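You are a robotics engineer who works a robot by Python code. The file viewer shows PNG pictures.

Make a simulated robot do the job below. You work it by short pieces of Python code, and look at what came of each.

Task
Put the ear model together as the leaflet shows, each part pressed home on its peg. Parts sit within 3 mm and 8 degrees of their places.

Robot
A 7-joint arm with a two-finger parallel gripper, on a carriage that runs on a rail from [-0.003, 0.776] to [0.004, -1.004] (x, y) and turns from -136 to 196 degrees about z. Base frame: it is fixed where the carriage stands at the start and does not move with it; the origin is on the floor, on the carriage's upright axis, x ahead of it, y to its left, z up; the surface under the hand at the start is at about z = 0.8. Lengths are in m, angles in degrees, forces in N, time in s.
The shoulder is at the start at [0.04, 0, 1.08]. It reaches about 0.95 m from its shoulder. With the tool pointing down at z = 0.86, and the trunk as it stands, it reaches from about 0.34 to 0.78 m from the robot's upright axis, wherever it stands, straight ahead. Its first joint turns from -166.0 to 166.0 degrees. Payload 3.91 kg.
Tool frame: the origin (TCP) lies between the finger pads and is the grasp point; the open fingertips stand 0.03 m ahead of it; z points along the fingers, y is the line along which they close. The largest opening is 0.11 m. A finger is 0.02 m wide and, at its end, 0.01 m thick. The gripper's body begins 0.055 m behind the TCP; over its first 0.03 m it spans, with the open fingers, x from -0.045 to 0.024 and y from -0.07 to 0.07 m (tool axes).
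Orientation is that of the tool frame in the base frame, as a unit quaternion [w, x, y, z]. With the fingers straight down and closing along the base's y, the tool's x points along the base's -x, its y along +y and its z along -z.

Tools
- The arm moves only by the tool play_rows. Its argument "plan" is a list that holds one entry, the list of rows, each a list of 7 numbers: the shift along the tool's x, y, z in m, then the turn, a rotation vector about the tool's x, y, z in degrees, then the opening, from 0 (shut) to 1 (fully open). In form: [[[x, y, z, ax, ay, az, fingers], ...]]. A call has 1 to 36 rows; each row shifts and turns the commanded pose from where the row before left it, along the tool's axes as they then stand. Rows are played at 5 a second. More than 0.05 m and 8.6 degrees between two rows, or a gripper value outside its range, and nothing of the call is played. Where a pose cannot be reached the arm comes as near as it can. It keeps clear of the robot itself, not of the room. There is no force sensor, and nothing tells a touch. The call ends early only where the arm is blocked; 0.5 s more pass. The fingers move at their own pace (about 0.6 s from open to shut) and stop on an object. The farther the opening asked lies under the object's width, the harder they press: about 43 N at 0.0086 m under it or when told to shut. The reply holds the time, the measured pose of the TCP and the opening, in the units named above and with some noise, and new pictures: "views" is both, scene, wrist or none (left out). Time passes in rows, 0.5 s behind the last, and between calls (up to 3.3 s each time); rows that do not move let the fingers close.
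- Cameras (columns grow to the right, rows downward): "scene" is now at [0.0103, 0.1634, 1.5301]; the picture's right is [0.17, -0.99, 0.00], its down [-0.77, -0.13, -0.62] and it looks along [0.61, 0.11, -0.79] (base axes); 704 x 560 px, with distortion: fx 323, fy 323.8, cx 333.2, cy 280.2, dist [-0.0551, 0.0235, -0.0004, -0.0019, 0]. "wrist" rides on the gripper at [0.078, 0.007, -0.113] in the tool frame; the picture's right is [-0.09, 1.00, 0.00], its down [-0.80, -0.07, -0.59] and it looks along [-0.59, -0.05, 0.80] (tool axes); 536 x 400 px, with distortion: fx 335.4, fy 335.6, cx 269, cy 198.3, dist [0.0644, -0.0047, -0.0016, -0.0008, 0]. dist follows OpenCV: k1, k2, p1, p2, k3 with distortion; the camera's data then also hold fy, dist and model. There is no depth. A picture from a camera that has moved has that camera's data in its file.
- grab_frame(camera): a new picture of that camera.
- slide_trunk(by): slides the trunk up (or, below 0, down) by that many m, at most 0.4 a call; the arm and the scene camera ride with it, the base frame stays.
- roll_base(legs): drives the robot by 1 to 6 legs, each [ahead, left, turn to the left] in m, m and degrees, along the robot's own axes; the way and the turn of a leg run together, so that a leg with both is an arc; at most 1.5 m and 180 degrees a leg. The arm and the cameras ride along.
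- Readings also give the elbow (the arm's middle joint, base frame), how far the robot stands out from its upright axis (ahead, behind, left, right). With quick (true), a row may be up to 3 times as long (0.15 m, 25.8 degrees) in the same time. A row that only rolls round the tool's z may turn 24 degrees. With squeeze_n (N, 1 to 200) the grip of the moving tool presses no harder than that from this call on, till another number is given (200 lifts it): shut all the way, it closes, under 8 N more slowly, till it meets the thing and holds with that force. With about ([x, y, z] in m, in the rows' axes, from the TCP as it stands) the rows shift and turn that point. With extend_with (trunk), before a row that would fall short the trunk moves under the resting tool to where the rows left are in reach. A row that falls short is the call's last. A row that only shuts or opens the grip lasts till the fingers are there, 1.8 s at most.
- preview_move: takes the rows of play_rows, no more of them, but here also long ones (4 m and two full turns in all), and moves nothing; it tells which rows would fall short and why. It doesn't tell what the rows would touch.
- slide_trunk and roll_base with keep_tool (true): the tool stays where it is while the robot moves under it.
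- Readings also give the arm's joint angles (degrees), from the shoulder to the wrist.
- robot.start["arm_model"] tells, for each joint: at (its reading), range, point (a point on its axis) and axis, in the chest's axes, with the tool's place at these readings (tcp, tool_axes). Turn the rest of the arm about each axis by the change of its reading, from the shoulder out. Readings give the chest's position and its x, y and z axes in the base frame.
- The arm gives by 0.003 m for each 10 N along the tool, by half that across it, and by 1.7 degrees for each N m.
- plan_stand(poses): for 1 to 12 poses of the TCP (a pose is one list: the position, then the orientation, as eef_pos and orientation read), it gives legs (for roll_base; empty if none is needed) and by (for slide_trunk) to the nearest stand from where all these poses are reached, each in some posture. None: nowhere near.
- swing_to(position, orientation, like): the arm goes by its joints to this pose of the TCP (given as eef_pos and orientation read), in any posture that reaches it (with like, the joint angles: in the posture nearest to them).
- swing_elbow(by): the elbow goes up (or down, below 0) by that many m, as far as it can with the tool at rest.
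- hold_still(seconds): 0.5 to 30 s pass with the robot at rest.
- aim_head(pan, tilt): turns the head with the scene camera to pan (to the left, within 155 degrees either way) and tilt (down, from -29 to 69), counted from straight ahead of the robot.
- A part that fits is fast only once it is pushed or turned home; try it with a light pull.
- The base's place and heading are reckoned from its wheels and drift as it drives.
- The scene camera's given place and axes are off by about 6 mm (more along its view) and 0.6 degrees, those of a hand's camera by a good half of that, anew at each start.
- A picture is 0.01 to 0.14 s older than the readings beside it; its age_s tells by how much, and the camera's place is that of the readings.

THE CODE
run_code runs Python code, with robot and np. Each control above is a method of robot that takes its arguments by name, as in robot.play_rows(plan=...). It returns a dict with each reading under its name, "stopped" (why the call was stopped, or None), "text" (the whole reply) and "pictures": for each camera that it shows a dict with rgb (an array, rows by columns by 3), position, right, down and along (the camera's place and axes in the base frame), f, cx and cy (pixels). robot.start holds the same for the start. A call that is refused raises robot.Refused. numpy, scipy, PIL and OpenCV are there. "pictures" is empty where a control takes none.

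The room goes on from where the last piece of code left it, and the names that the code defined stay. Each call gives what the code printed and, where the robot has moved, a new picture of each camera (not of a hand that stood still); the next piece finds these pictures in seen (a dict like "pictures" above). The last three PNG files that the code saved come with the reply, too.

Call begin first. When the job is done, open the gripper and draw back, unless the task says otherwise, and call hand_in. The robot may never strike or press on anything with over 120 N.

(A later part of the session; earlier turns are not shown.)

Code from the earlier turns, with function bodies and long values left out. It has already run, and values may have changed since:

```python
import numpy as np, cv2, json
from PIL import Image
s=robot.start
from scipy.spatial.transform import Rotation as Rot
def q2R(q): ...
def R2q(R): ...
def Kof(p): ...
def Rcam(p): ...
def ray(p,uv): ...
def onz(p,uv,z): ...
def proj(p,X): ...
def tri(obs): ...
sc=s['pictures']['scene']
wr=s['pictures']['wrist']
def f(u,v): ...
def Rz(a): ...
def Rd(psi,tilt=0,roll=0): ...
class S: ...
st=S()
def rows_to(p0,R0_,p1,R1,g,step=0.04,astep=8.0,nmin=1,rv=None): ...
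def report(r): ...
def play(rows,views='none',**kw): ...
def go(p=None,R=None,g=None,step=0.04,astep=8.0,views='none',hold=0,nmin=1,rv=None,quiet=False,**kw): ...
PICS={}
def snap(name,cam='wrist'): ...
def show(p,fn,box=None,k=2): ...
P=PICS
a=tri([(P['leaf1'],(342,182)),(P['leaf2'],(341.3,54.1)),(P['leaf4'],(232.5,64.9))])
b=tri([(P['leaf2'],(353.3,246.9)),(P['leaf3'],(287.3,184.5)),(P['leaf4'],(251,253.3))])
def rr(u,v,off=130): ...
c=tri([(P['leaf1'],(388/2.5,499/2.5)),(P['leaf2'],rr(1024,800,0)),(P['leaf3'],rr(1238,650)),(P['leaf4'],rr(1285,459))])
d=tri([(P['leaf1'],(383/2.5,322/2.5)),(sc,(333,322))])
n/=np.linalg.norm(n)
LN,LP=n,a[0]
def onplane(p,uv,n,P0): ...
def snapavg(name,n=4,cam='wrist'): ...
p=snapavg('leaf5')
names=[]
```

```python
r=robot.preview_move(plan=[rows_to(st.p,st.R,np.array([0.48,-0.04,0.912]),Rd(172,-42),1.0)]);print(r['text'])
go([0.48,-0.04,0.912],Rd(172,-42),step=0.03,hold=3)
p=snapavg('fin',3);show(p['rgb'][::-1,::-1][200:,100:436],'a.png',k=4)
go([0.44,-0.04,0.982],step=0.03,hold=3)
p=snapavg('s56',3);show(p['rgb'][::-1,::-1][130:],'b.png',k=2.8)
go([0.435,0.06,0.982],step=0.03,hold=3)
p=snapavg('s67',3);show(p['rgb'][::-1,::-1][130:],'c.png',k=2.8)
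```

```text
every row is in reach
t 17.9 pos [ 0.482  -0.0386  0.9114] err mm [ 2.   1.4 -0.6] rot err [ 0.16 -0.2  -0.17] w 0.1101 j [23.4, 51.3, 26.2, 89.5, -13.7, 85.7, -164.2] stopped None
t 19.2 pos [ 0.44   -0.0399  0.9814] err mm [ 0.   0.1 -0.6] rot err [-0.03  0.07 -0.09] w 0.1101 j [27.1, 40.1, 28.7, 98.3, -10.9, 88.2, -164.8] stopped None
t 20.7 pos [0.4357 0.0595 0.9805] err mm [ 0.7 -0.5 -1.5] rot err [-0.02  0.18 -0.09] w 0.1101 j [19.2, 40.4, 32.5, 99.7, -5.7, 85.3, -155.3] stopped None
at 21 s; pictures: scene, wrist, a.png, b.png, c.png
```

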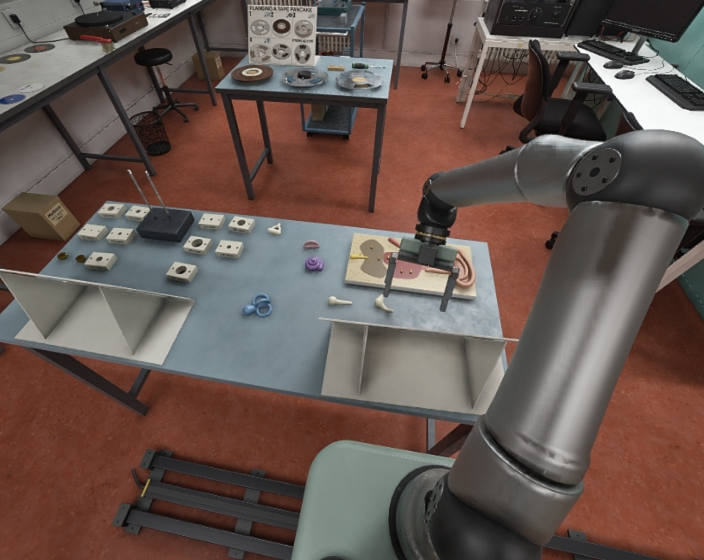

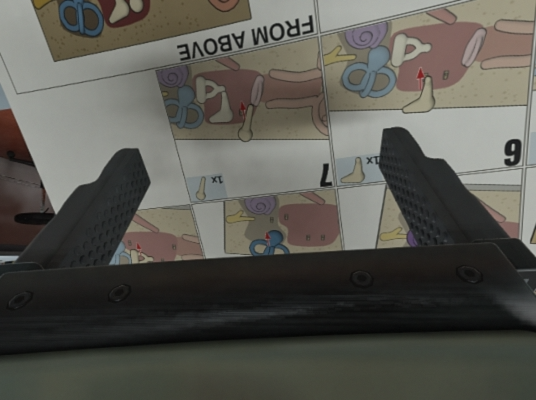

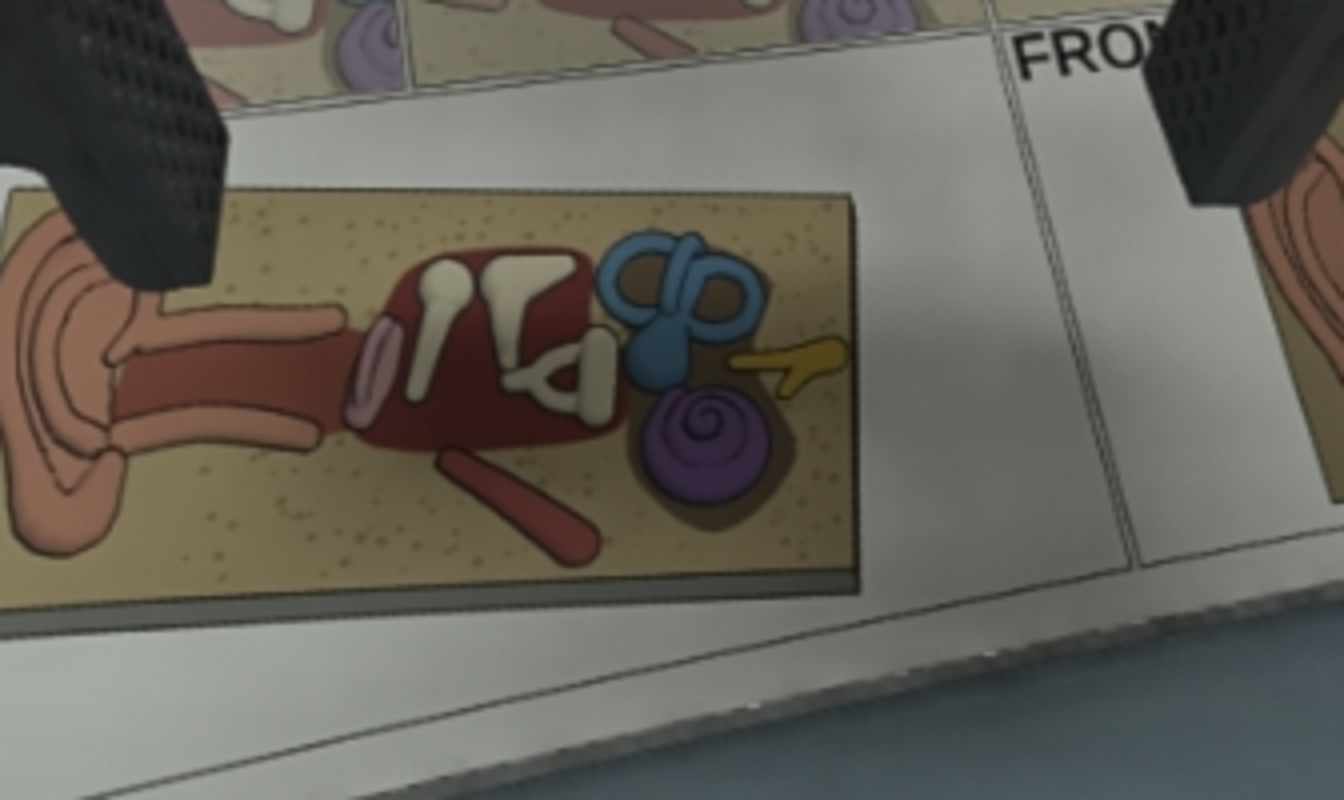

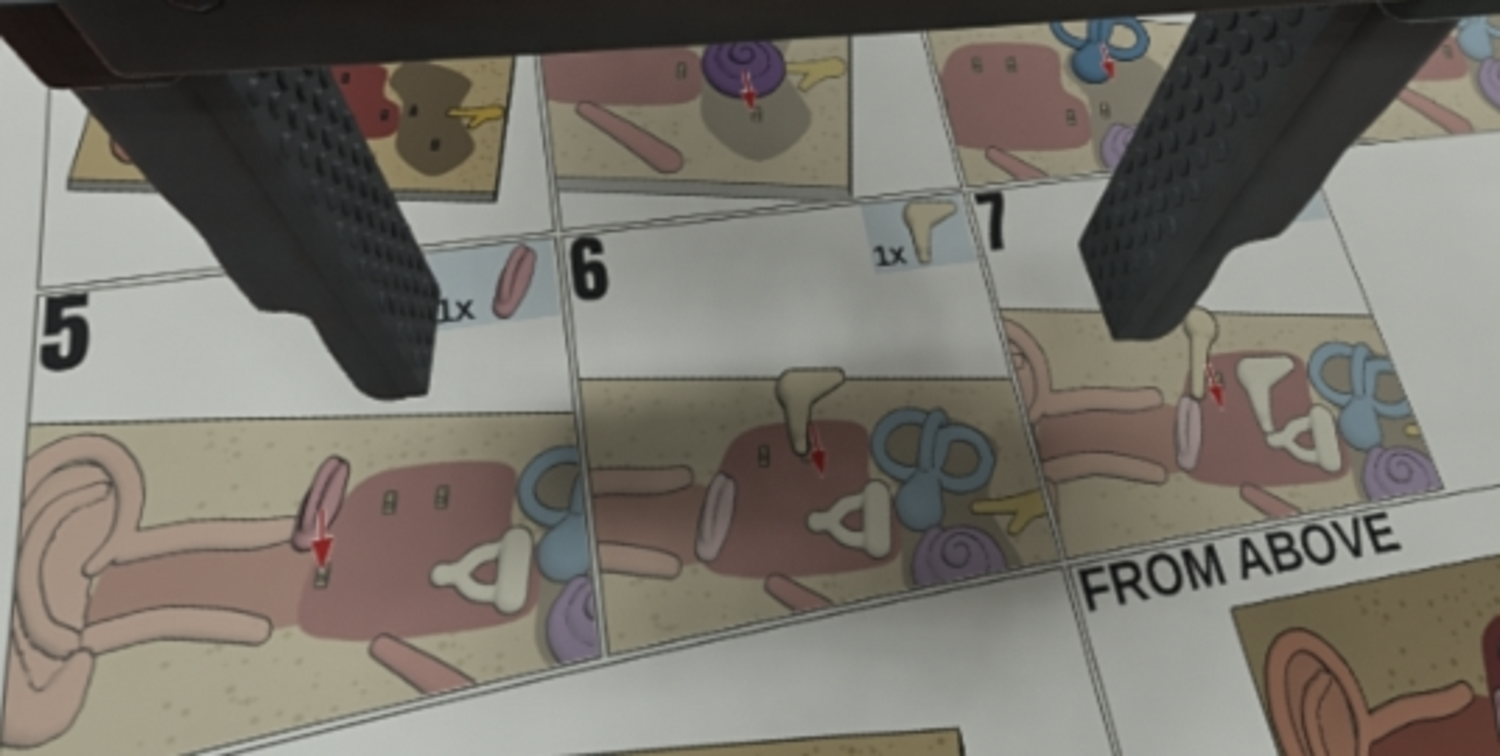

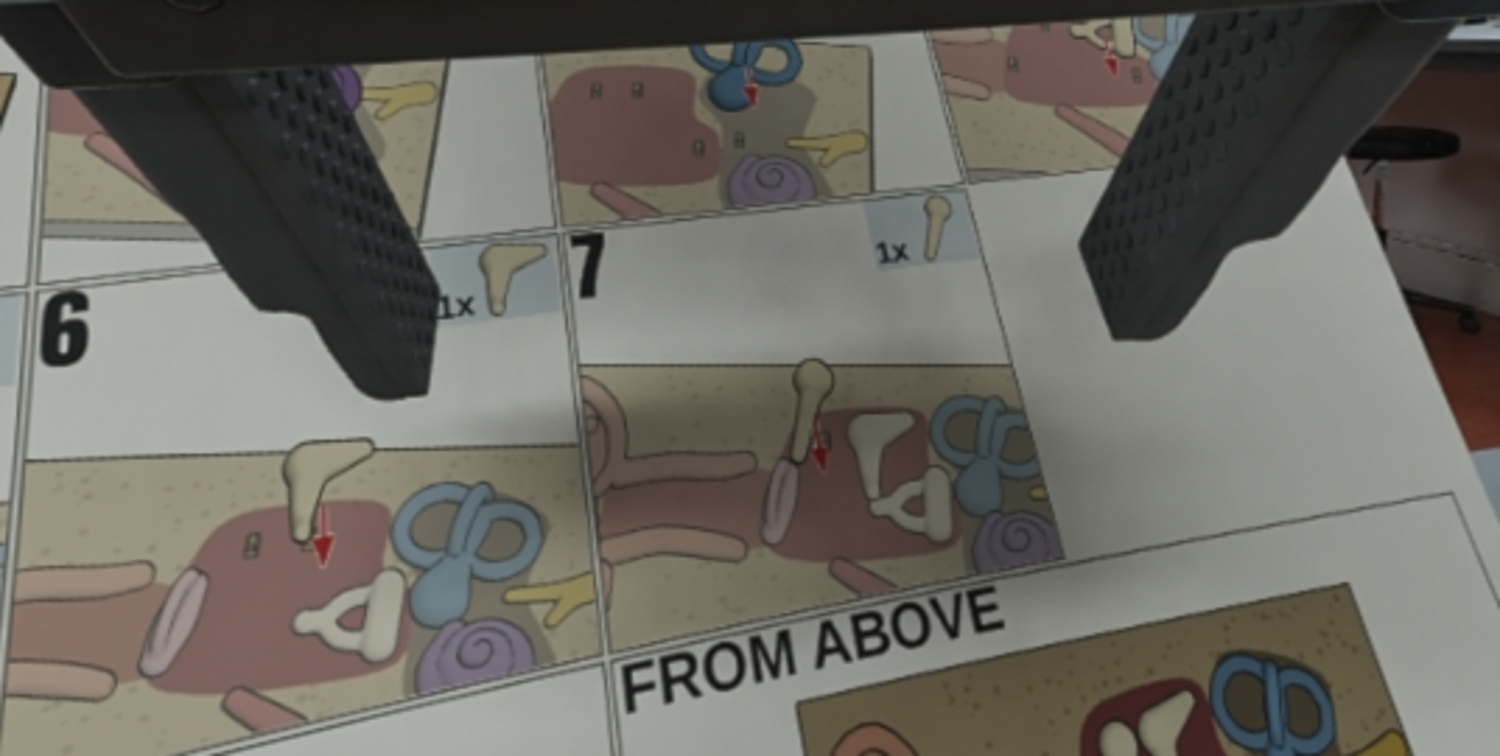

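```python
go([0.56,0.10,1.0],Rd(172,-20))
go([0.64,0.13,0.92],Rd(180),hold=3)
ps=[robot.grab_frame(camera='wrist')['pictures']['wrist'] for i in range(3)]
for q in ps: print(q['position'],q['along'],q['age_s'])
for i in range(3):
    r=robot.hold_still(seconds=0.5);st.last=r;print(r['eef_pos'],r['orientation'],r['joint angles'],r['chest position'],r['robot x, y, heading'])
for psi in (180,135,90,45,0,-45,-90,-135):
    go([0.64,0.13,0.92],Rd(psi),hold=4)
    snapavg('b%d'%psi,3)
def sheet(names,fn,cols=2,box=(0,0,536,270),k=1.4):
    ims=[cv2.resize(P[n]['rgb'][box[1]:box[3],box[0]:box[2]],None,fx=k,fy=k,interpolation=cv2.INTER_CUBIC) for n in names]
    while len(ims)%cols: ims.append(np.zeros_like(ims[0]))
    Image.fromarray(np.vstack([np.hstack(ims[i:i+cols]) for i in range(0,len(ims),cols)])).save(fn)
sheet(['b%d'%a for a in (180,135,90,45,0,-45,-90,-135)],'a.png')
```

```text
t 22.0 pos [0.5597 0.1022 0.9995] err mm [-0.3  2.2 -0.5] rot err [-0.04 -0.01 -0.15] w 0.1101 j [11.2, 43.3, 31.7, 82.2, -13.2, 78.6, -150.5] stopped None
t 23.2 pos [0.6399 0.1319 0.9206] err mm [-0.1  1.9  0.6] rot err [0. 0. 0.] w 0.1101 j [5.0, 50.2, 28.3, 80.0, -26.0, 56.3, -150.9] stopped None
[0.7176 0.1231 1.0339] [-0.5924  0.0511 -0.804 ] 0.039
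[0.7176 0.1231 1.0339] [-0.5924  0.0511 -0.804 ] 0.039
[0.7176 0.1231 1.0339] [-0.5924  0.0511 -0.804 ] 0.039
[0.6399, 0.1318, 0.9207] [0.0, 1.0, 0.0, 0.0] [5.0, 50.2, 28.3, 80.0, -26.0, 56.3, -150.9] [0.0004, 0.0002, 1.0794] [-0.0009, 0.0004, -0.1]
[0.6399, 0.1318, 0.9208] [0.0, 1.0, 0.0, 0.0] [5.0, 50.2, 28.3, 80.0, -26.0, 56.3, -150.9] [0.0003, 0.0002, 1.0794] [-0.0009, 0.0004, -0.1]
[0.6399, 0.1318, 0.9207] [0.0, 1.0, 0.0, 0.0] [5.0, 50.2, 28.3, 80.0, -26.0, 56.3, -150.9] [0.0003, 0.0002, 1.0794] [-0.0009, 0.0004, -0.1]
t 25.8 pos [0.6398 0.1318 0.9207] err mm [-0.2  1.8  0.7] rot err [0. 0. 0.] w 0.1101 j [5.0, 50.2, 28.3, 80.0, -26.0, 56.3, -150.9] stopped None
t 27.9 pos [0.6402 0.1304 0.9194] err mm [ 0.2  0.4 -0.6] rot err [ 0.06 -0.15  0.08] w 0.1101 j [-0.7, 48.4, 18.6, 80.1, -17.1, 54.2, -111.7] stopped None
t 30.0 pos [0.6394 0.1303 0.9206] err mm [-0.6  0.3  0.6] rot err [0. 0. 0.] w 0.1101 j [-6.9, 47.0, 8.6, 80.4, -7.9, 53.0, -72.3] stopped None
t 32.1 pos [0.6389 0.1307 0.9183] err mm [-1.1  0.7 -1.7] rot err [-0.06 -0.15  0.03] w 0.1101 j [-13.3, 46.9, -1.5, 80.2, 1.2, 52.7, -33.5] stopped None
t 34.2 pos [0.6392 0.1305 0.9187] err mm [-0.8  0.5 -1.3] rot err [-0.11 -0.11  0.11] w 0.1101 j [-20.4, 47.6, -12.7, 80.1, 11.5, 53.5, 4.7] stopped None
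t 36.3 pos [0.6392 0.1307 0.9184] err mm [-0.8  0.7 -1.6] rot err [0.   0.   0.23] w 0.1101 j [-26.2, 49.1, -22.4, 79.9, 20.5, 55.1, 43.8] stopped None
t 38.4 pos [0.6391 0.1307 0.9195] err mm [-0.9  0.7 -0.5] rot err [0.08 0.08 0.08] w 0.1101 j [-32.4, 51.5, -33.1, 80.3, 30.6, 57.3, 82.5] stopped None
t 40.5 pos [0.641  0.1316 0.919 ] err mm [ 1.   1.6 -1. ] rot err [0.11 0.04 0.28] w 0.1101 j [-36.9, 54.4, -41.6, 80.1, 38.7, 60.1, 122.6] stopped None
at 41 s; pictures: scene, wrist, a.png
```

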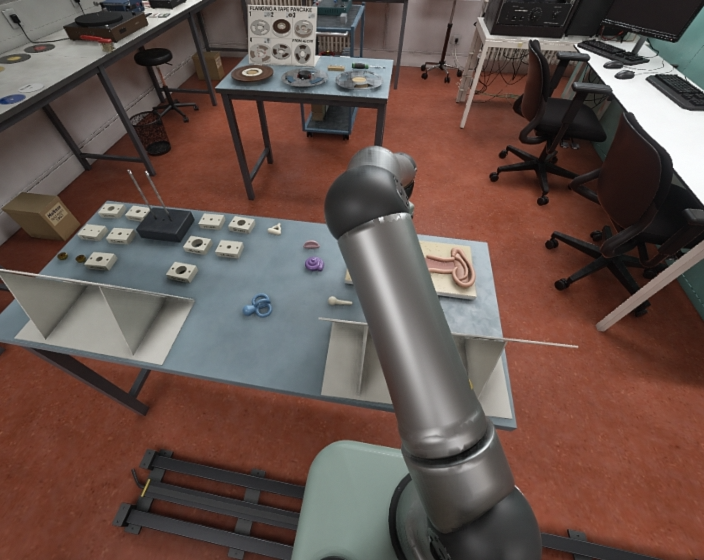

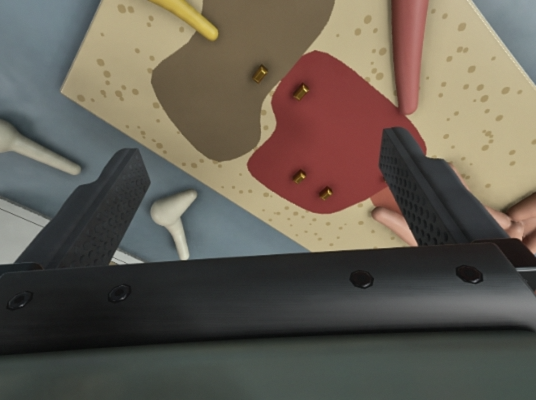

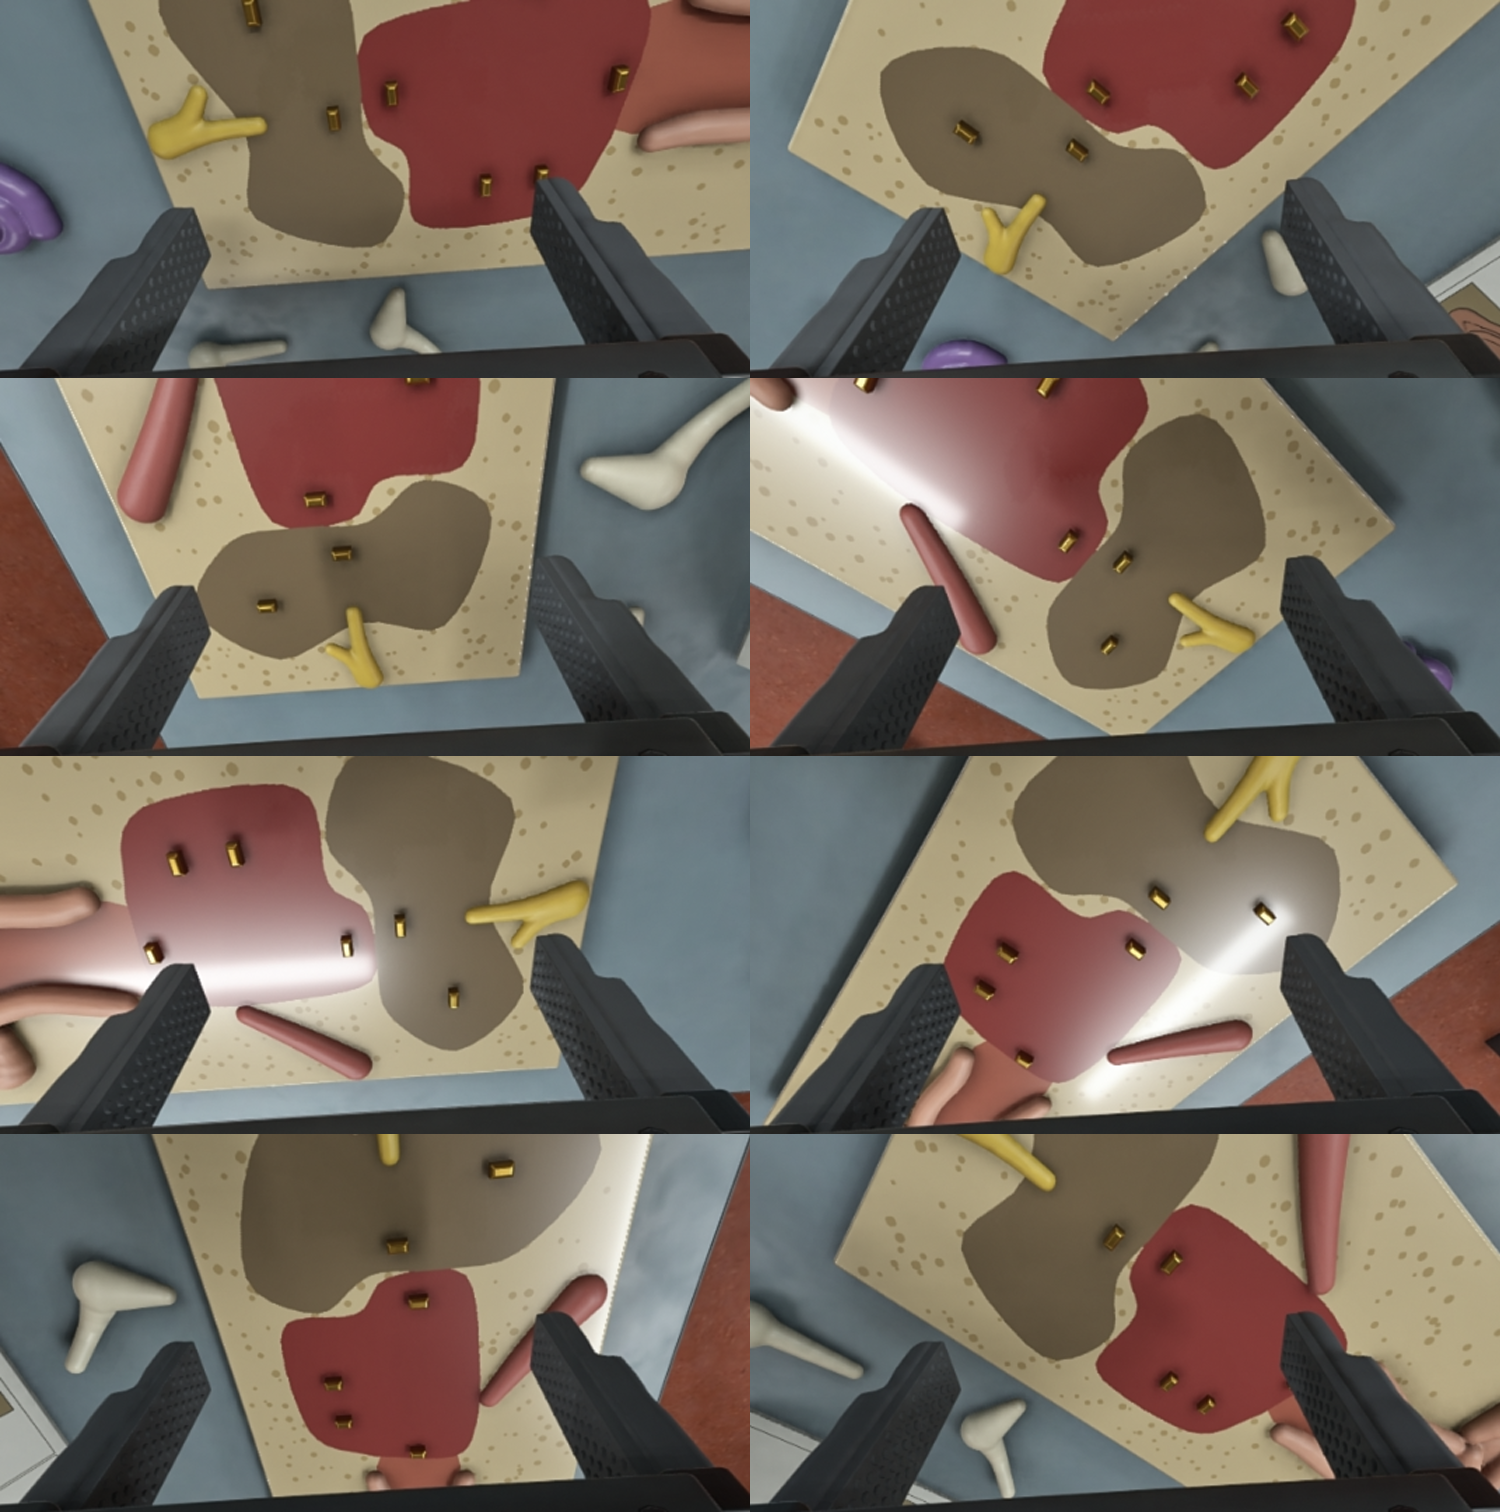

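```python
def campose_for(target,R,dist,row=90,col=275):
    # TCP position such that target is seen at the pixel, at that distance
    d=ray(wr,[(col,row)])[0]; Rt0=q2R(s['orientation'])
    dt=Rt0.T@d
    return np.array(target)-R@(np.array([0.078,0.007,-0.113])+dt*dist)
T=[0.645,0.135,0.82]
go([0.64,0.13,0.93],Rd(-90))
views=[('c0',-90,-22,0,0.21),('c1',-90,20,0,0.21),('c2',-45,0,20,0.21),('c3',45,0,0,0.27),('c4',90,20,0,0.2),('c5',90,-25,0,0.2),('c6',135,0,-20,0.22),('c7',180,-22,0,0.2),('c8',180,15,0,0.2),('c9',180,0,0,0.185)]
for n,psi,ti,ro,d in views:
    R=Rd(psi,ti,ro);p=campose_for(T,R,d);print(n,p)
    go(p,R,hold=4,quiet=True);snapavg(n,3)
report(st.last)
sheet([v[0] for v in views],'a.png',cols=3,k=1.0)
```

```text
t 42.1 pos [0.6395 0.1296 0.9299] err mm [-0.5 -0.4 -0.1] rot err [-0.08  0.08 -0.  ] w 0.1101 j [-32.8, 50.8, -33.8, 80.1, 30.5, 58.3, 82.7] stopped None
c0 [0.6405 0.1574 0.9035]
c1 [0.6405 0.0958 0.8971]
c2 [0.6702 0.1454 0.9022]
c3 [0.6415 0.1261 0.9626]
c4 [0.6496 0.174  0.8871]
c5 [0.6496 0.1151 0.895 ]
c6 [0.6658 0.1661 0.9081]
c7 [0.6609 0.1396 0.8959]
c8 [0.612  0.1396 0.8902]
c9 [0.6265 0.1398 0.8822]
t 63.6 pos [0.6263 0.1409 0.8804] err mm [-0.2  1.1 -1.8] rot err [-0.11  0.11  0.11] w 0.1101 j [3.5, 52.1, 26.8, 83.4, -27.1, 51.0, -148.4] stopped None
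at 64 s; pictures: scene, wrist, a.png
```

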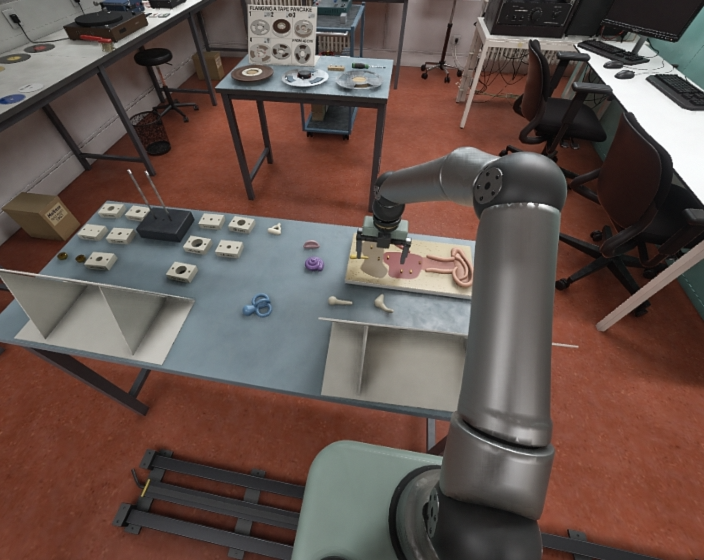

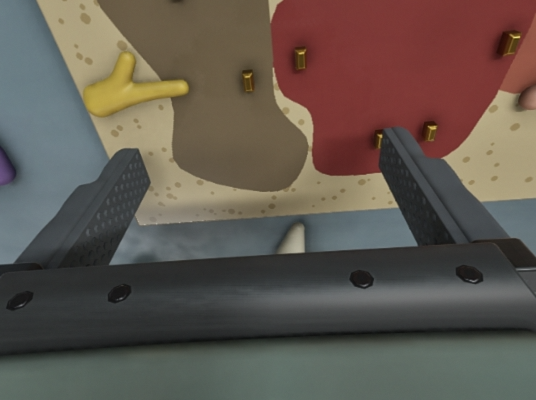

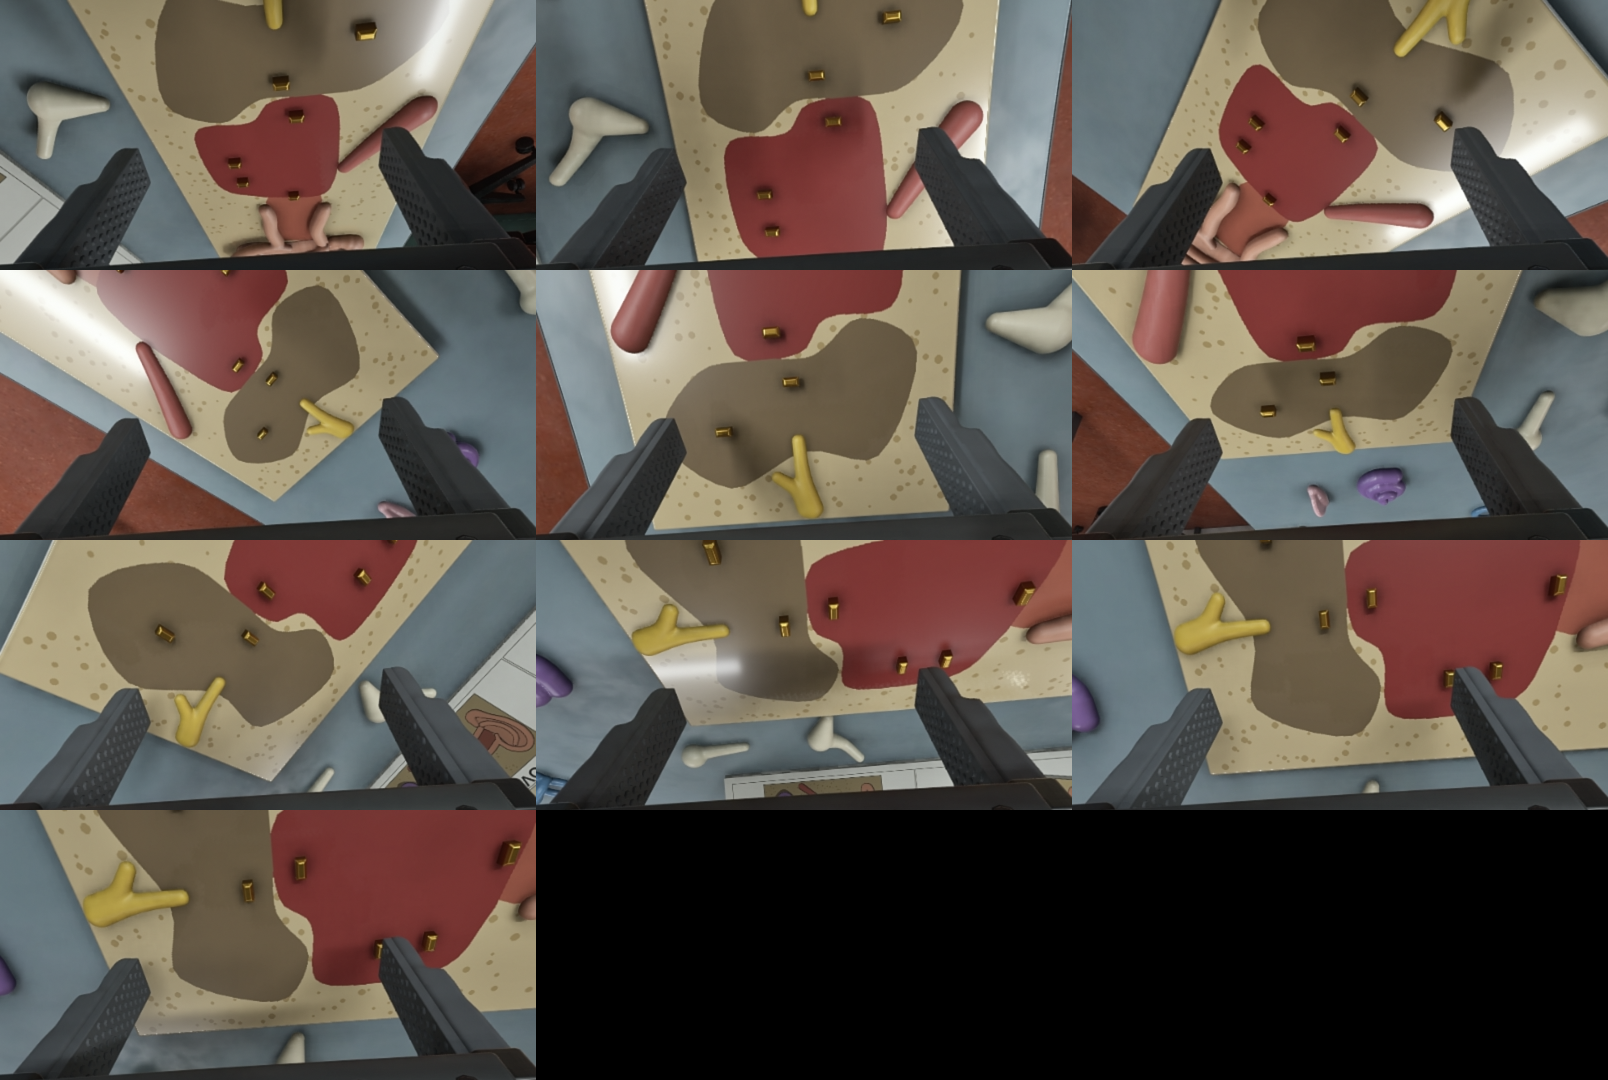

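```python
cal=['b%d'%a for a in (180,135,90,45,0,-45,-90,-135)]+['c%d'%i for i in range(10)]
def orth(M):
    U,_,Vt=np.linalg.svd(M);return U@Vt
Rn=orth(np.mean([P[n]['Rt'].T@Rcam(P[n]) for n in P],0))
tns=np.array([(orth(Rcam(P[n]))@Rn.T).T@(P[n]['position']-P[n]['tcp']) for n in P]);tn=tns.mean(0)
print(Rn,tn,tns.std(0))
X,res=tri([(P['b180'],(147,206)),(P['b135'],((1113-750)/1.4,341/1.4)),(P['b90'],(520/1.4,(676-378)/1.4)),(P['b45'],((1395-750)/1.4,(525-378)/1.4)),(P['b-135'],(61,92)),(P['c9'],(139,224))]);print(X,res)
HE=np.zeros(6)
def toolpose(p):
    Rt=orth(Rcam(p))@Rn.T; return np.array(p['position'])-Rt@tn,Rt
def cam(p,he=None,dp=None):
    he=HE if he is None else he
    t,Rt=toolpose(p)
    if dp is None: dp=p.get('dp')
    if dp is not None and dp is not False:
        t=t+dp[:3];Rt=Rot.from_rotvec(dp[3:]).as_matrix()@Rt
    Rc=Rt@Rot.from_rotvec(he[3:]).as_matrix()@Rn
    q=dict(p);q['position']=t+Rt@(tn+he[:3]);q['right'],q['down'],q['along']=Rc.T
    return q
GM=np.full((400,536),255,np.uint8)
cv2.fillPoly(GM,[np.array([(0,258),(12,256),(78,182),(92,177),(112,146),(141,144),(155,182),(112,258),(415,242),(376,170),(380,123),(408,123),(428,152),(448,154),(510,234),(536,234),(536,400),(0,400)])],0)
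def rect(c,z,x0,x1,y0,y1,res=0.0004,mask=GM,img=None):
    # picture: columns = +y, rows = +x (as the leaflet shows)
    xs=np.arange(x0,x1,res);ys=np.arange(y0,y1,res)
    Xg,Yg=np.meshgrid(xs,ys,indexing='ij')
    Xc=(np.stack([Xg,Yg,np.full_like(Xg,z)],-1)-c['position'])@Rcam(c)
    a=Xc[...,0]/Xc[...,2];b=Xc[...,1]/Xc[...,2];k1,k2,p1,p2,k3=c['dist'];r2=a*a+b*b
    f_=1+k1*r2+k2*r2*r2
    u=(c['f']*(a*f_+2*p1*a*b+p2*(r2+2*a*a))+c['cx']).astype(np.float32);v=(c['fy']*(b*f_+p1*(r2+2*b*b)+2*p2*a*b)+c['cy']).astype(np.float32)
    im=cv2.remap(c['rgb'] if img is None else img,u,v,cv2.INTER_CUBIC)
    m=(Xc[...,2]>0)&(r2<2)&(u>1)&(v>1)&(u<c['rgb'].shape[1]-2)&(v<c['rgb'].shape[0]-2)
    if mask is not None: m&=cv2.remap(mask,u,v,cv2.INTER_NEAREST)>0
    return im,m
ZB=X[2]
box=(0.55,0.74,0.0,0.25)
ims=[rect(cam(P[n]),ZB,*box) for n in cal]
W=np.sum([m for i,m in ims],0);A=np.sum([i*m[...,None].astype(float) for i,m in ims],0)/np.maximum(W,1)[...,None]
show(A.astype(np.uint8),'a.png',k=2)
```

```text
[[-0.0877 -0.8011 -0.5921]
 [ 0.9961 -0.0706 -0.0521]
 [-0.     -0.5944  0.8042]] [ 0.0782  0.007  -0.1133] [0.0009 0.0009 0.0008]
[0.5632 0.2322 0.8212] [array([ 1.6, -1.5]), array([ 2.3, -0.4]), array([2.2, 1.6]), array([5.9, 5.3]), array([ 4.9, -3.8]), array([ 2.8, -0.3])]
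at 64 s; pictures: a.png
```

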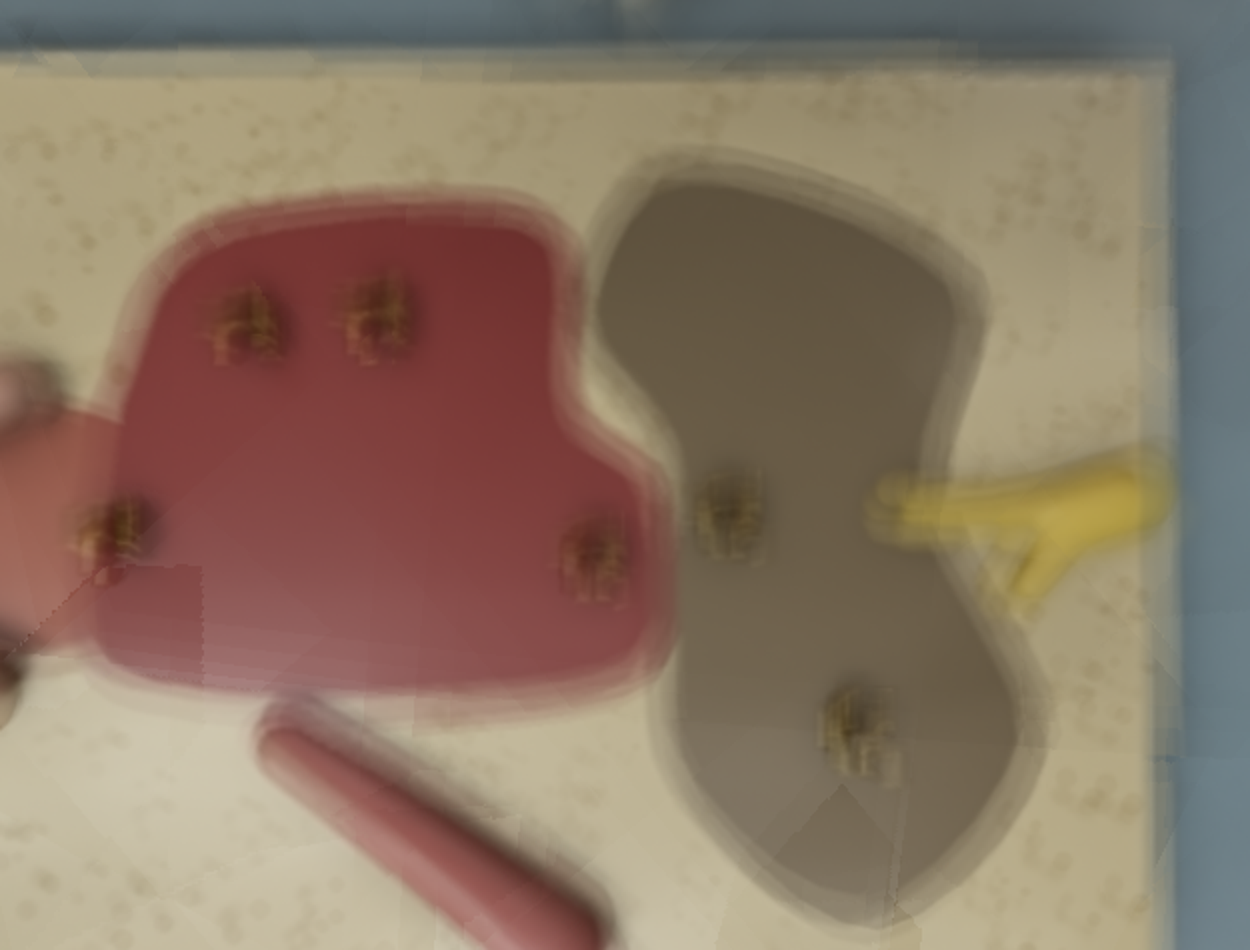

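```python
for n in cal:
    t,Rt=toolpose(P[n]);print(n,'cam-cmd',np.round((t-P[n]['cmd'][0])*1e3,1),'eef-cmd',np.round((P[n]['tcp']-P[n]['cmd'][0])*1e3,1),np.round(np.degrees(Rot.from_matrix(Rt@P[n]['cmd'][1].T).as_rotvec()),2),np.round(np.degrees(Rot.from_matrix(P[n]['Rt']@P[n]['cmd'][1].T).as_rotvec()),2))
RES=0.0004
def feat(im):
    g=np.log(im.astype(np.float32)+12)
    g=g[...,1]
    return cv2.GaussianBlur(g,(0,0),1.0)-cv2.GaussianBlur(g,(0,0),5)
def gridmask(box):
    x0,x1,y0,y1=box;xs=np.arange(x0,x1,RES);ys=np.arange(y0,y1,RES);return np.meshgrid(xs,ys,indexing='ij')
Xg,Yg=gridmask(box)
BM=np.zeros(Xg.shape,np.uint8)
cv2.fillPoly(BM,[np.array([(0,95),(1120,95),(1120,950),(0,950)])//2],255)
for cx_,cy_ in [(250,325),(375,320),(115,540),(595,560),(728,520),(855,730)]: cv2.circle(BM,(cx_//2,cy_//2),30,0,-1)
cv2.fillPoly(BM,[np.array([(850,460),(1200,420),(1200,640),(980,640),(850,560)])//2],0)
cv2.fillPoly(BM,[np.array([(230,700),(310,670),(650,900),(650,950),(440,950),(230,770)])//2],0)
cv2.fillPoly(BM,[np.array([(0,330),(90,330),(90,460),(0,460)])//2],0)
cv2.fillPoly(BM,[np.array([(0,610),(50,610),(50,750),(0,750)])//2],0)
def subpk(Cm):
    _,mx,_,(j,i)=cv2.minMaxLoc(Cm)
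    if i<1 or j<1 or i>=Cm.shape[0]-1 or j>=Cm.shape[1]-1: return None
    gy=(Cm[i+1,j]-Cm[i-1,j])/2;gx=(Cm[i,j+1]-Cm[i,j-1])/2
    H=np.array([[Cm[i+1,j]+Cm[i-1,j]-2*mx,(Cm[i+1,j+1]+Cm[i-1,j-1]-Cm[i+1,j-1]-Cm[i-1,j+1])/4],[0,Cm[i,j+1]+Cm[i,j-1]-2*mx]]);H[1,0]=H[0,1]
    ev=np.linalg.eigvalsh(-H)
    if ev[0]<0.012: return None
    d=-np.linalg.solve(H,[gy,gx])
    if np.abs(d).max()>1: return None
    return i+d[0],j+d[1],mx
def pairmatches(names,z,sr=22,h=18):
    F={};M={};C={}
    for n in names:
        C[n]=cam(P[n]);im,m=rect(C[n],z,*box);F[n]=feat(im);M[n]=cv2.erode(m.astype(np.uint8),np.ones((9,9)))&(BM>0)
    out=[]
    for a_ in range(len(names)):
        na=names[a_]
        ma=cv2.erode(M[na],np.ones((2*h+1,2*h+1)),borderValue=0)
        pts=cv2.goodFeaturesToTrack(F[na],60,0.02,18,mask=ma,blockSize=15)
        if pts is None: continue
        for nb in names:
            if nb==na: continue
            for (j,i) in pts[:,0].astype(int):
                if i-h-sr<0 or j-h-sr<0 or i+h+sr+1>Xg.shape[0] or j+h+sr+1>Xg.shape[1]: continue
                if not M[nb][i-h:i+h+1,j-h:j+h+1].all(): continue
                Cm=cv2.matchTemplate(F[nb][i-h-sr:i+h+sr+1,j-h-sr:j+h+sr+1],F[na][i-h:i+h+1,j-h:j+h+1],cv2.TM_CCOEFF_NORMED)
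                k=subpk(Cm)
                if k is None or k[2]<0.85: continue
                Xa=[box[0]+i*RES,box[2]+j*RES,z];Xb=[Xa[0]+(k[0]-sr)*RES,Xa[1]+(k[1]-sr)*RES,z]
                out.append((na,proj(C[na],Xa)[0],nb,proj(C[nb],Xb)[0]))
    return out
mt=pairmatches(cal,ZB);print(len(mt))
from scipy.optimize import least_squares
def fit(mt,names,free,x0=None,sp=0.001,sr_=0.003):
    idx={n:i for i,n in enumerate(names)}
    ia=np.array([idx[m[0]] for m in mt]);ib=np.array([idx[m[2]] for m in mt])
    def nrm(uv): 
        n=cv2.undistortPoints(np.array(uv).reshape(-1,1,2),Kof(wr),wr['dist']).reshape(-1,2);return np.c_[n,np.ones(len(n))]
    da=nrm([m[1] for m in mt]);db=nrm([m[3] for m in mt])
    def res(x,raw=False):
        cs=[cam(P[n],x[:6],x[7+6*i:13+6*i] if free else False) for i,n in enumerate(names)]
        O=np.array([c['position'] for c in cs]);Rs=np.array([Rcam(c) for c in cs])
        def hit(i,d):
            dd=np.einsum('nij,nj->ni',Rs[i],d);t=(x[6]-O[i,2])/dd[:,2];return (O[i]+dd*t[:,None])[:,:2]
        e=(hit(ia,da)-hit(ib,db))
        if raw: return e
        e=e/0.0002;nn=np.linalg.norm(e,axis=1,keepdims=True)+1e-9
        e=e*np.sqrt(np.log1p(nn**2))/nn
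        pr=[x[:3]/0.005,x[3:6]/0.01]
        if free: pr.append((x[7:].reshape(-1,6)/np.array([sp]*3+[sr_]*3)).ravel())
        return np.concatenate([e.ravel()*0.5]+pr)
    x=np.r_[HE,ZB,np.zeros(6*len(names) if free else 0)] if x0 is None else x0
    o=least_squares(res,x,x_scale=0.001)
    e=np.linalg.norm(res(o.x,True),axis=1)*1e3
    print('he mm',o.x[:3]*1e3,'deg',np.degrees(o.x[3:6]),'z',o.x[6],'res mm median',np.median(e),'90%',np.percentile(e,90))
    return o.x
x=fit(mt,cal,False)
x2=fit(mt,cal,True,np.r_[x,np.zeros(6*len(cal))])
print(np.round(x2[7:].reshape(-1,6)*np.array([1e3]*3+[57.3]*3),2))
```

```text
b180 cam-cmd [-0.6 -0.1  0.7] eef-cmd [-0.2  1.8  0.7] [-0.04 -0.01  0.02] [0. 0. 0.]
b135 cam-cmd [-0.4  1.1 -0.6] eef-cmd [ 0.2  0.4 -0.6] [ 0.14 -0.06  0.07] [ 0.06 -0.15  0.08]
b90 cam-cmd [-1.2  0.9 -0.3] eef-cmd [-0.6  0.3  0.6] [ 0.04 -0.23 -0.06] [0. 0. 0.]
b45 cam-cmd [-0.9  0.7 -1.2] eef-cmd [-1.1  0.7 -1.7] [-0.05 -0.2   0.13] [-0.06 -0.15  0.03]
b0 cam-cmd [-0.6  1.4 -0.4] eef-cmd [-0.8  0.5 -1.3] [-0.16 -0.22  0.09] [-0.11 -0.11  0.11]
b-45 cam-cmd [ 0.5  2.2 -0.7] eef-cmd [-0.8  0.7 -1.6] [-0.01  0.08  0.14] [0.   0.   0.23]
b-90 cam-cmd [-1.6  1.2 -0.5] eef-cmd [-0.9  0.7 -0.5] [0.12 0.01 0.15] [0.08 0.08 0.08]
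b-135 cam-cmd [-0.2  2.   0. ] eef-cmd [ 1.   1.6 -1. ] [0.23 0.   0.32] [0.11 0.04 0.28]
c0 cam-cmd [ 0.3  1.8 -0.8] eef-cmd [-0.4 -0.5 -0.7] [ 0.02 -0.08  0.05] [-0.02 -0.   -0.  ]
c1 cam-cmd [-0.6  0.9 -0.2] eef-cmd [-0.2 -0.2 -0.5] [ 0.07 -0.15  0.19] [ 0.11 -0.09  0.07]
c2 cam-cmd [-1.4  2.1  0.5] eef-cmd [-0.7  0.7  0.4] [ 0.14  0.08 -0.06] [ 0.11  0.14 -0.04]
c3 cam-cmd [-0.6  1.7 -1.2] eef-cmd [-0.6  1.   0.2] [-0.05 -0.06  0.02] [-0.06 -0.15 -0.08]
c4 cam-cmd [-0.3  2.  -0.4] eef-cmd [-0.2  0.1 -0.6] [-0.07 -0.15  0.01] [-0.11 -0.09 -0.07]
c5 cam-cmd [1.  0.9 2.1] eef-cmd [-0.   1.1  0.8] [0.11 0.14 0.18] [0.15 0.11 0.27]
c6 cam-cmd [-1.5  0.6  1.7] eef-cmd [-0.4  1.6  0.6] [-0.01  0.02  0.03] [ 0.03 -0.05  0.1 ]
c7 cam-cmd [-0.6  1.2 -0. ] eef-cmd [-0.2  0.6  0.7] [-0.23 -0.06  0.05] [-0.22  0.01  0.04]
c8 cam-cmd [0.7 1.9 1. ] eef-cmd [ 0.6  2.8 -0.3] [0.12 0.04 0.02] [ 0.01  0.05 -0.11]
c9 cam-cmd [-0.5  1.2 -1.7] eef-cmd [-0.2  1.1 -1.8] [0.05 0.12 0.02] [-0.11  0.11  0.11]
4532
he mm [ 2.984   4.2797 -2.6707] deg [ 0.2325 -0.2753 -0.6073] z 0.8202426003643789 res mm median 0.979283644327009 90% 1.896591297719962
he mm [-0.9548  4.1377  7.3803] deg [ 0.13   -0.2367 -0.0606] z 0.8202715264244914 res mm median 0.05713425345206659 90% 0.12421734721474827
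[[ 0.46  1.44  0.02  0.04  0.01  0.01]
 [ 0.22  0.28 -0.02 -0.05  0.01  0.07]
 [ 0.09  0.64  0.63  0.03  0.09 -0.04]
 [ 0.58  0.87  0.46  0.04  0.06 -0.07]
 [ 0.43  0.09  0.03  0.04  0.08  0.04]
 [-0.47 -0.53 -0.03  0.01  0.03 -0.  ]
 [ 0.34  0.12  0.04 -0.02  0.04 -0.02]
 [-0.03 -0.4  -0.9  -0.02  0.03 -0.04]
 [-0.35 -0.9  -0.09  0.01 -0.01 -0.04]
 [ 0.67  0.53  0.51  0.1   0.03 -0.03]
 [-0.03  0.05 -0.07 -0.05  0.13  0.04]
 [-0.34 -0.02 -0.11  0.06 -0.11  0.01]
 [-0.37 -1.38  0.65 -0.02  0.01  0.05]
 [-1.03 -0.61 -0.76  0.04  0.02  0.07]
 [ 0.15  0.35 -1.02  0.02  0.04  0.03]
 [ 0.16 -0.69  0.16  0.    0.02 -0.03]
 [-0.68  0.11 -0.55  0.06  0.03 -0.05]
 [ 0.18  0.06  1.04 -0.01  0.   -0.02]]
at 64 s; pictures: none, as the robot has not moved
```

```python
HE=x2[:6].copy();ZB=x2[6]
for i,n in enumerate(cal): P[n]['dp']=x2[7+6*i:13+6*i].copy()
mt=pairmatches(cal,ZB,sr=4);print(len(mt))
def fit2(mt,names,x0,freef=False):
    idx={n:i for i,n in enumerate(names)}
    ia=np.array([idx[m[0]] for m in mt]);ib=np.array([idx[m[2]] for m in mt])
    def nrm(uv): 
        n=cv2.undistortPoints(np.array(uv).reshape(-1,1,2),Kof(wr),wr['dist']).reshape(-1,2);return np.c_[n,np.ones(len(n))]
    da=nrm([m[1] for m in mt]);db=nrm([m[3] for m in mt])
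    mu=np.array([np.r_[(P[n]['tcp']-toolpose(P[n])[0])/2,Rot.from_matrix(P[n]['Rt']@toolpose(P[n])[1].T).as_rotvec()*0.3] for n in names])
    def res(x,raw=False):
        cs=[cam(P[n],x[:6],x[10+6*i:16+6*i]) for i,n in enumerate(names)]
        O=np.array([c['position'] for c in cs]);Rs=np.array([Rcam(c) for c in cs])
        def hit(i,d):
            d=d*np.array([1+x[7],1+x[7],1])+np.array([x[8],x[9],0])
            dd=np.einsum('nij,nj->ni',Rs[i],d);t=(x[6]-O[i,2])/dd[:,2];return (O[i]+dd*t[:,None])[:,:2]
        e=(hit(ia,da)-hit(ib,db))
        if raw: return e
        e=e/0.0001;nn=np.linalg.norm(e,axis=1,keepdims=True)+1e-9
        e=e*np.sqrt(np.log1p(nn**2))/nn
        pr=[x[:3]/0.005,x[3:6]/0.01,x[7:10]/(0.01 if freef else 1e-6)]
        pr.append(((x[10:].reshape(-1,6)-mu)/np.array([0.00045]*3+[0.001]*3)).ravel())
        return np.concatenate([e.ravel()*0.5]+pr)
    o=least_squares(res,x0,x_scale=0.001)
    e=np.linalg.norm(res(o.x,True),axis=1)*1e3
    sd=np.sqrt(np.diag(np.linalg.inv(o.jac.T@o.jac)))
    print('he mm',o.x[:3]*1e3,'deg',np.degrees(o.x[3:6]),'z',o.x[6],'intr',o.x[7:10],'res mm median',np.median(e),'90%',np.percentile(e,90),'cost',o.cost)
    print('sd',sd[:10]*1e3,'pose resid sd',(o.x[10:].reshape(-1,6)-mu).std(0)*np.array([1e3]*3+[57.3]*3))
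    return o.x
x0=np.r_[x2[:7],0,0,0,x2[7:]]
x3=fit2(mt,cal,x0);x4=fit2(mt,cal,x3,True)
def camtool(he):
    q=dict(wr);Rc=Rot.from_rotvec(he[3:]).as_matrix()@Rn;q['position']=tn+he[:3];q['right'],q['down'],q['along']=Rc.T;return q
im=cv2.resize(P['c9']['rgb'][100:270,60:480],None,fx=3.5,fy=3.5,interpolation=cv2.INTER_CUBIC)
for he,col in ((np.zeros(6),(255,0,0)),(x3[:6],(0,255,0))):
    for sy in (-1,1):
        for xx in (-0.01,0.01):
            for yy,zz in ((0.055,0.03),(0.065,0.03),(0.055,0.0),(0.055,-0.03)):
                u,v=proj(camtool(he),[xx,sy*yy,zz])[0];cv2.circle(im,(int((u-60+.5)*3.5),int((v-100+.5)*3.5)),3,col,-1)
Image.fromarray(im).save('a.png')
```

```text
5336
he mm [-0.0438  4.5176  4.9491] deg [ 0.1411 -0.2344 -0.0193] z 0.8200602532181841 intr [-0.  0.  0.] res mm median 0.04483249756994214 90% 0.10858071527687373 cost 250.1291629321598
sd [0.4295 0.1501 1.1945 0.2662 0.275  1.0848 0.454  0.001  0.001  0.001 ] pose resid sd [0.3425 0.4113 0.3822 0.0285 0.0367 0.036 ]
he mm [0.1608 4.3766 4.3766] deg [ 0.1659 -0.1529 -0.0286] z 0.820000117932282 intr [0.0007 0.0013 0.0015] res mm median 0.04079208557950823 90% 0.10063522529293148 cost 222.41935650043527
sd [0.4318 0.151  1.1964 0.2776 0.6046 1.078  0.4544 0.6483 0.1627 0.5768] pose resid sd [0.3478 0.4007 0.3797 0.0262 0.0316 0.0381]
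at 64 s; pictures: a.png
```

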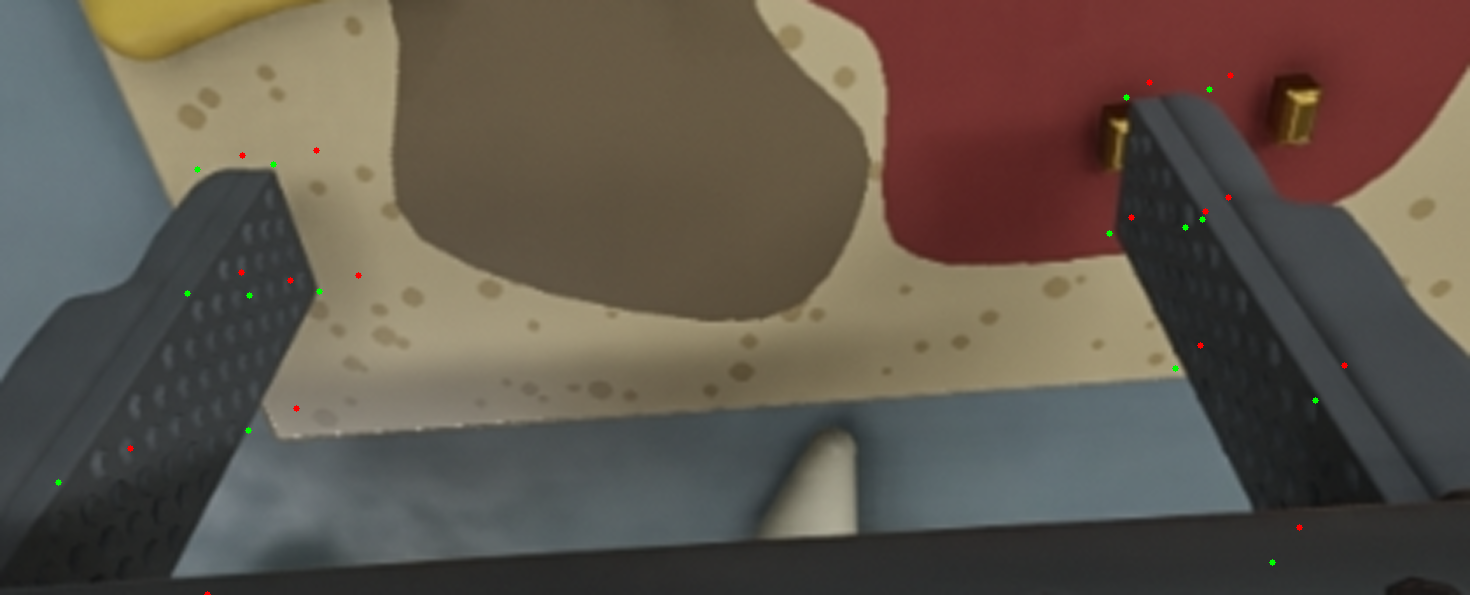

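```python
HE=x3[:6].copy();ZB=x3[6]
for i,n in enumerate(cal): P[n]['dp']=x3[10+6*i:16+6*i].copy()
def mosaic(names,z,bx,res=0.0004):
    ims=[rect(cam(P[n]),z,*bx,res=res) for n in names]
    a=np.array([np.where(m[...,None],i.astype(np.float32),np.nan) for i,m in ims])
    import warnings
    with warnings.catch_warnings():
        warnings.simplefilter('ignore');return np.nan_to_num(np.nanmedian(a,0)).astype(np.uint8)
BX=(0.55,0.735,-0.10,0.25)
MOS=mosaic(cal,ZB,BX,0.00025)
Image.fromarray(MOS).save('a.png')
# leaflet: rectify by the four corners
def und(p,uv): return cv2.undistortPoints(np.array(uv,float).reshape(-1,1,2),Kof(p),p['dist']).reshape(-1,2)
p=P['top3']
show(p['rgb'][:200,100:436],'b.png',k=4)
```

```text
at 64 s; pictures: a.png, b.png
```

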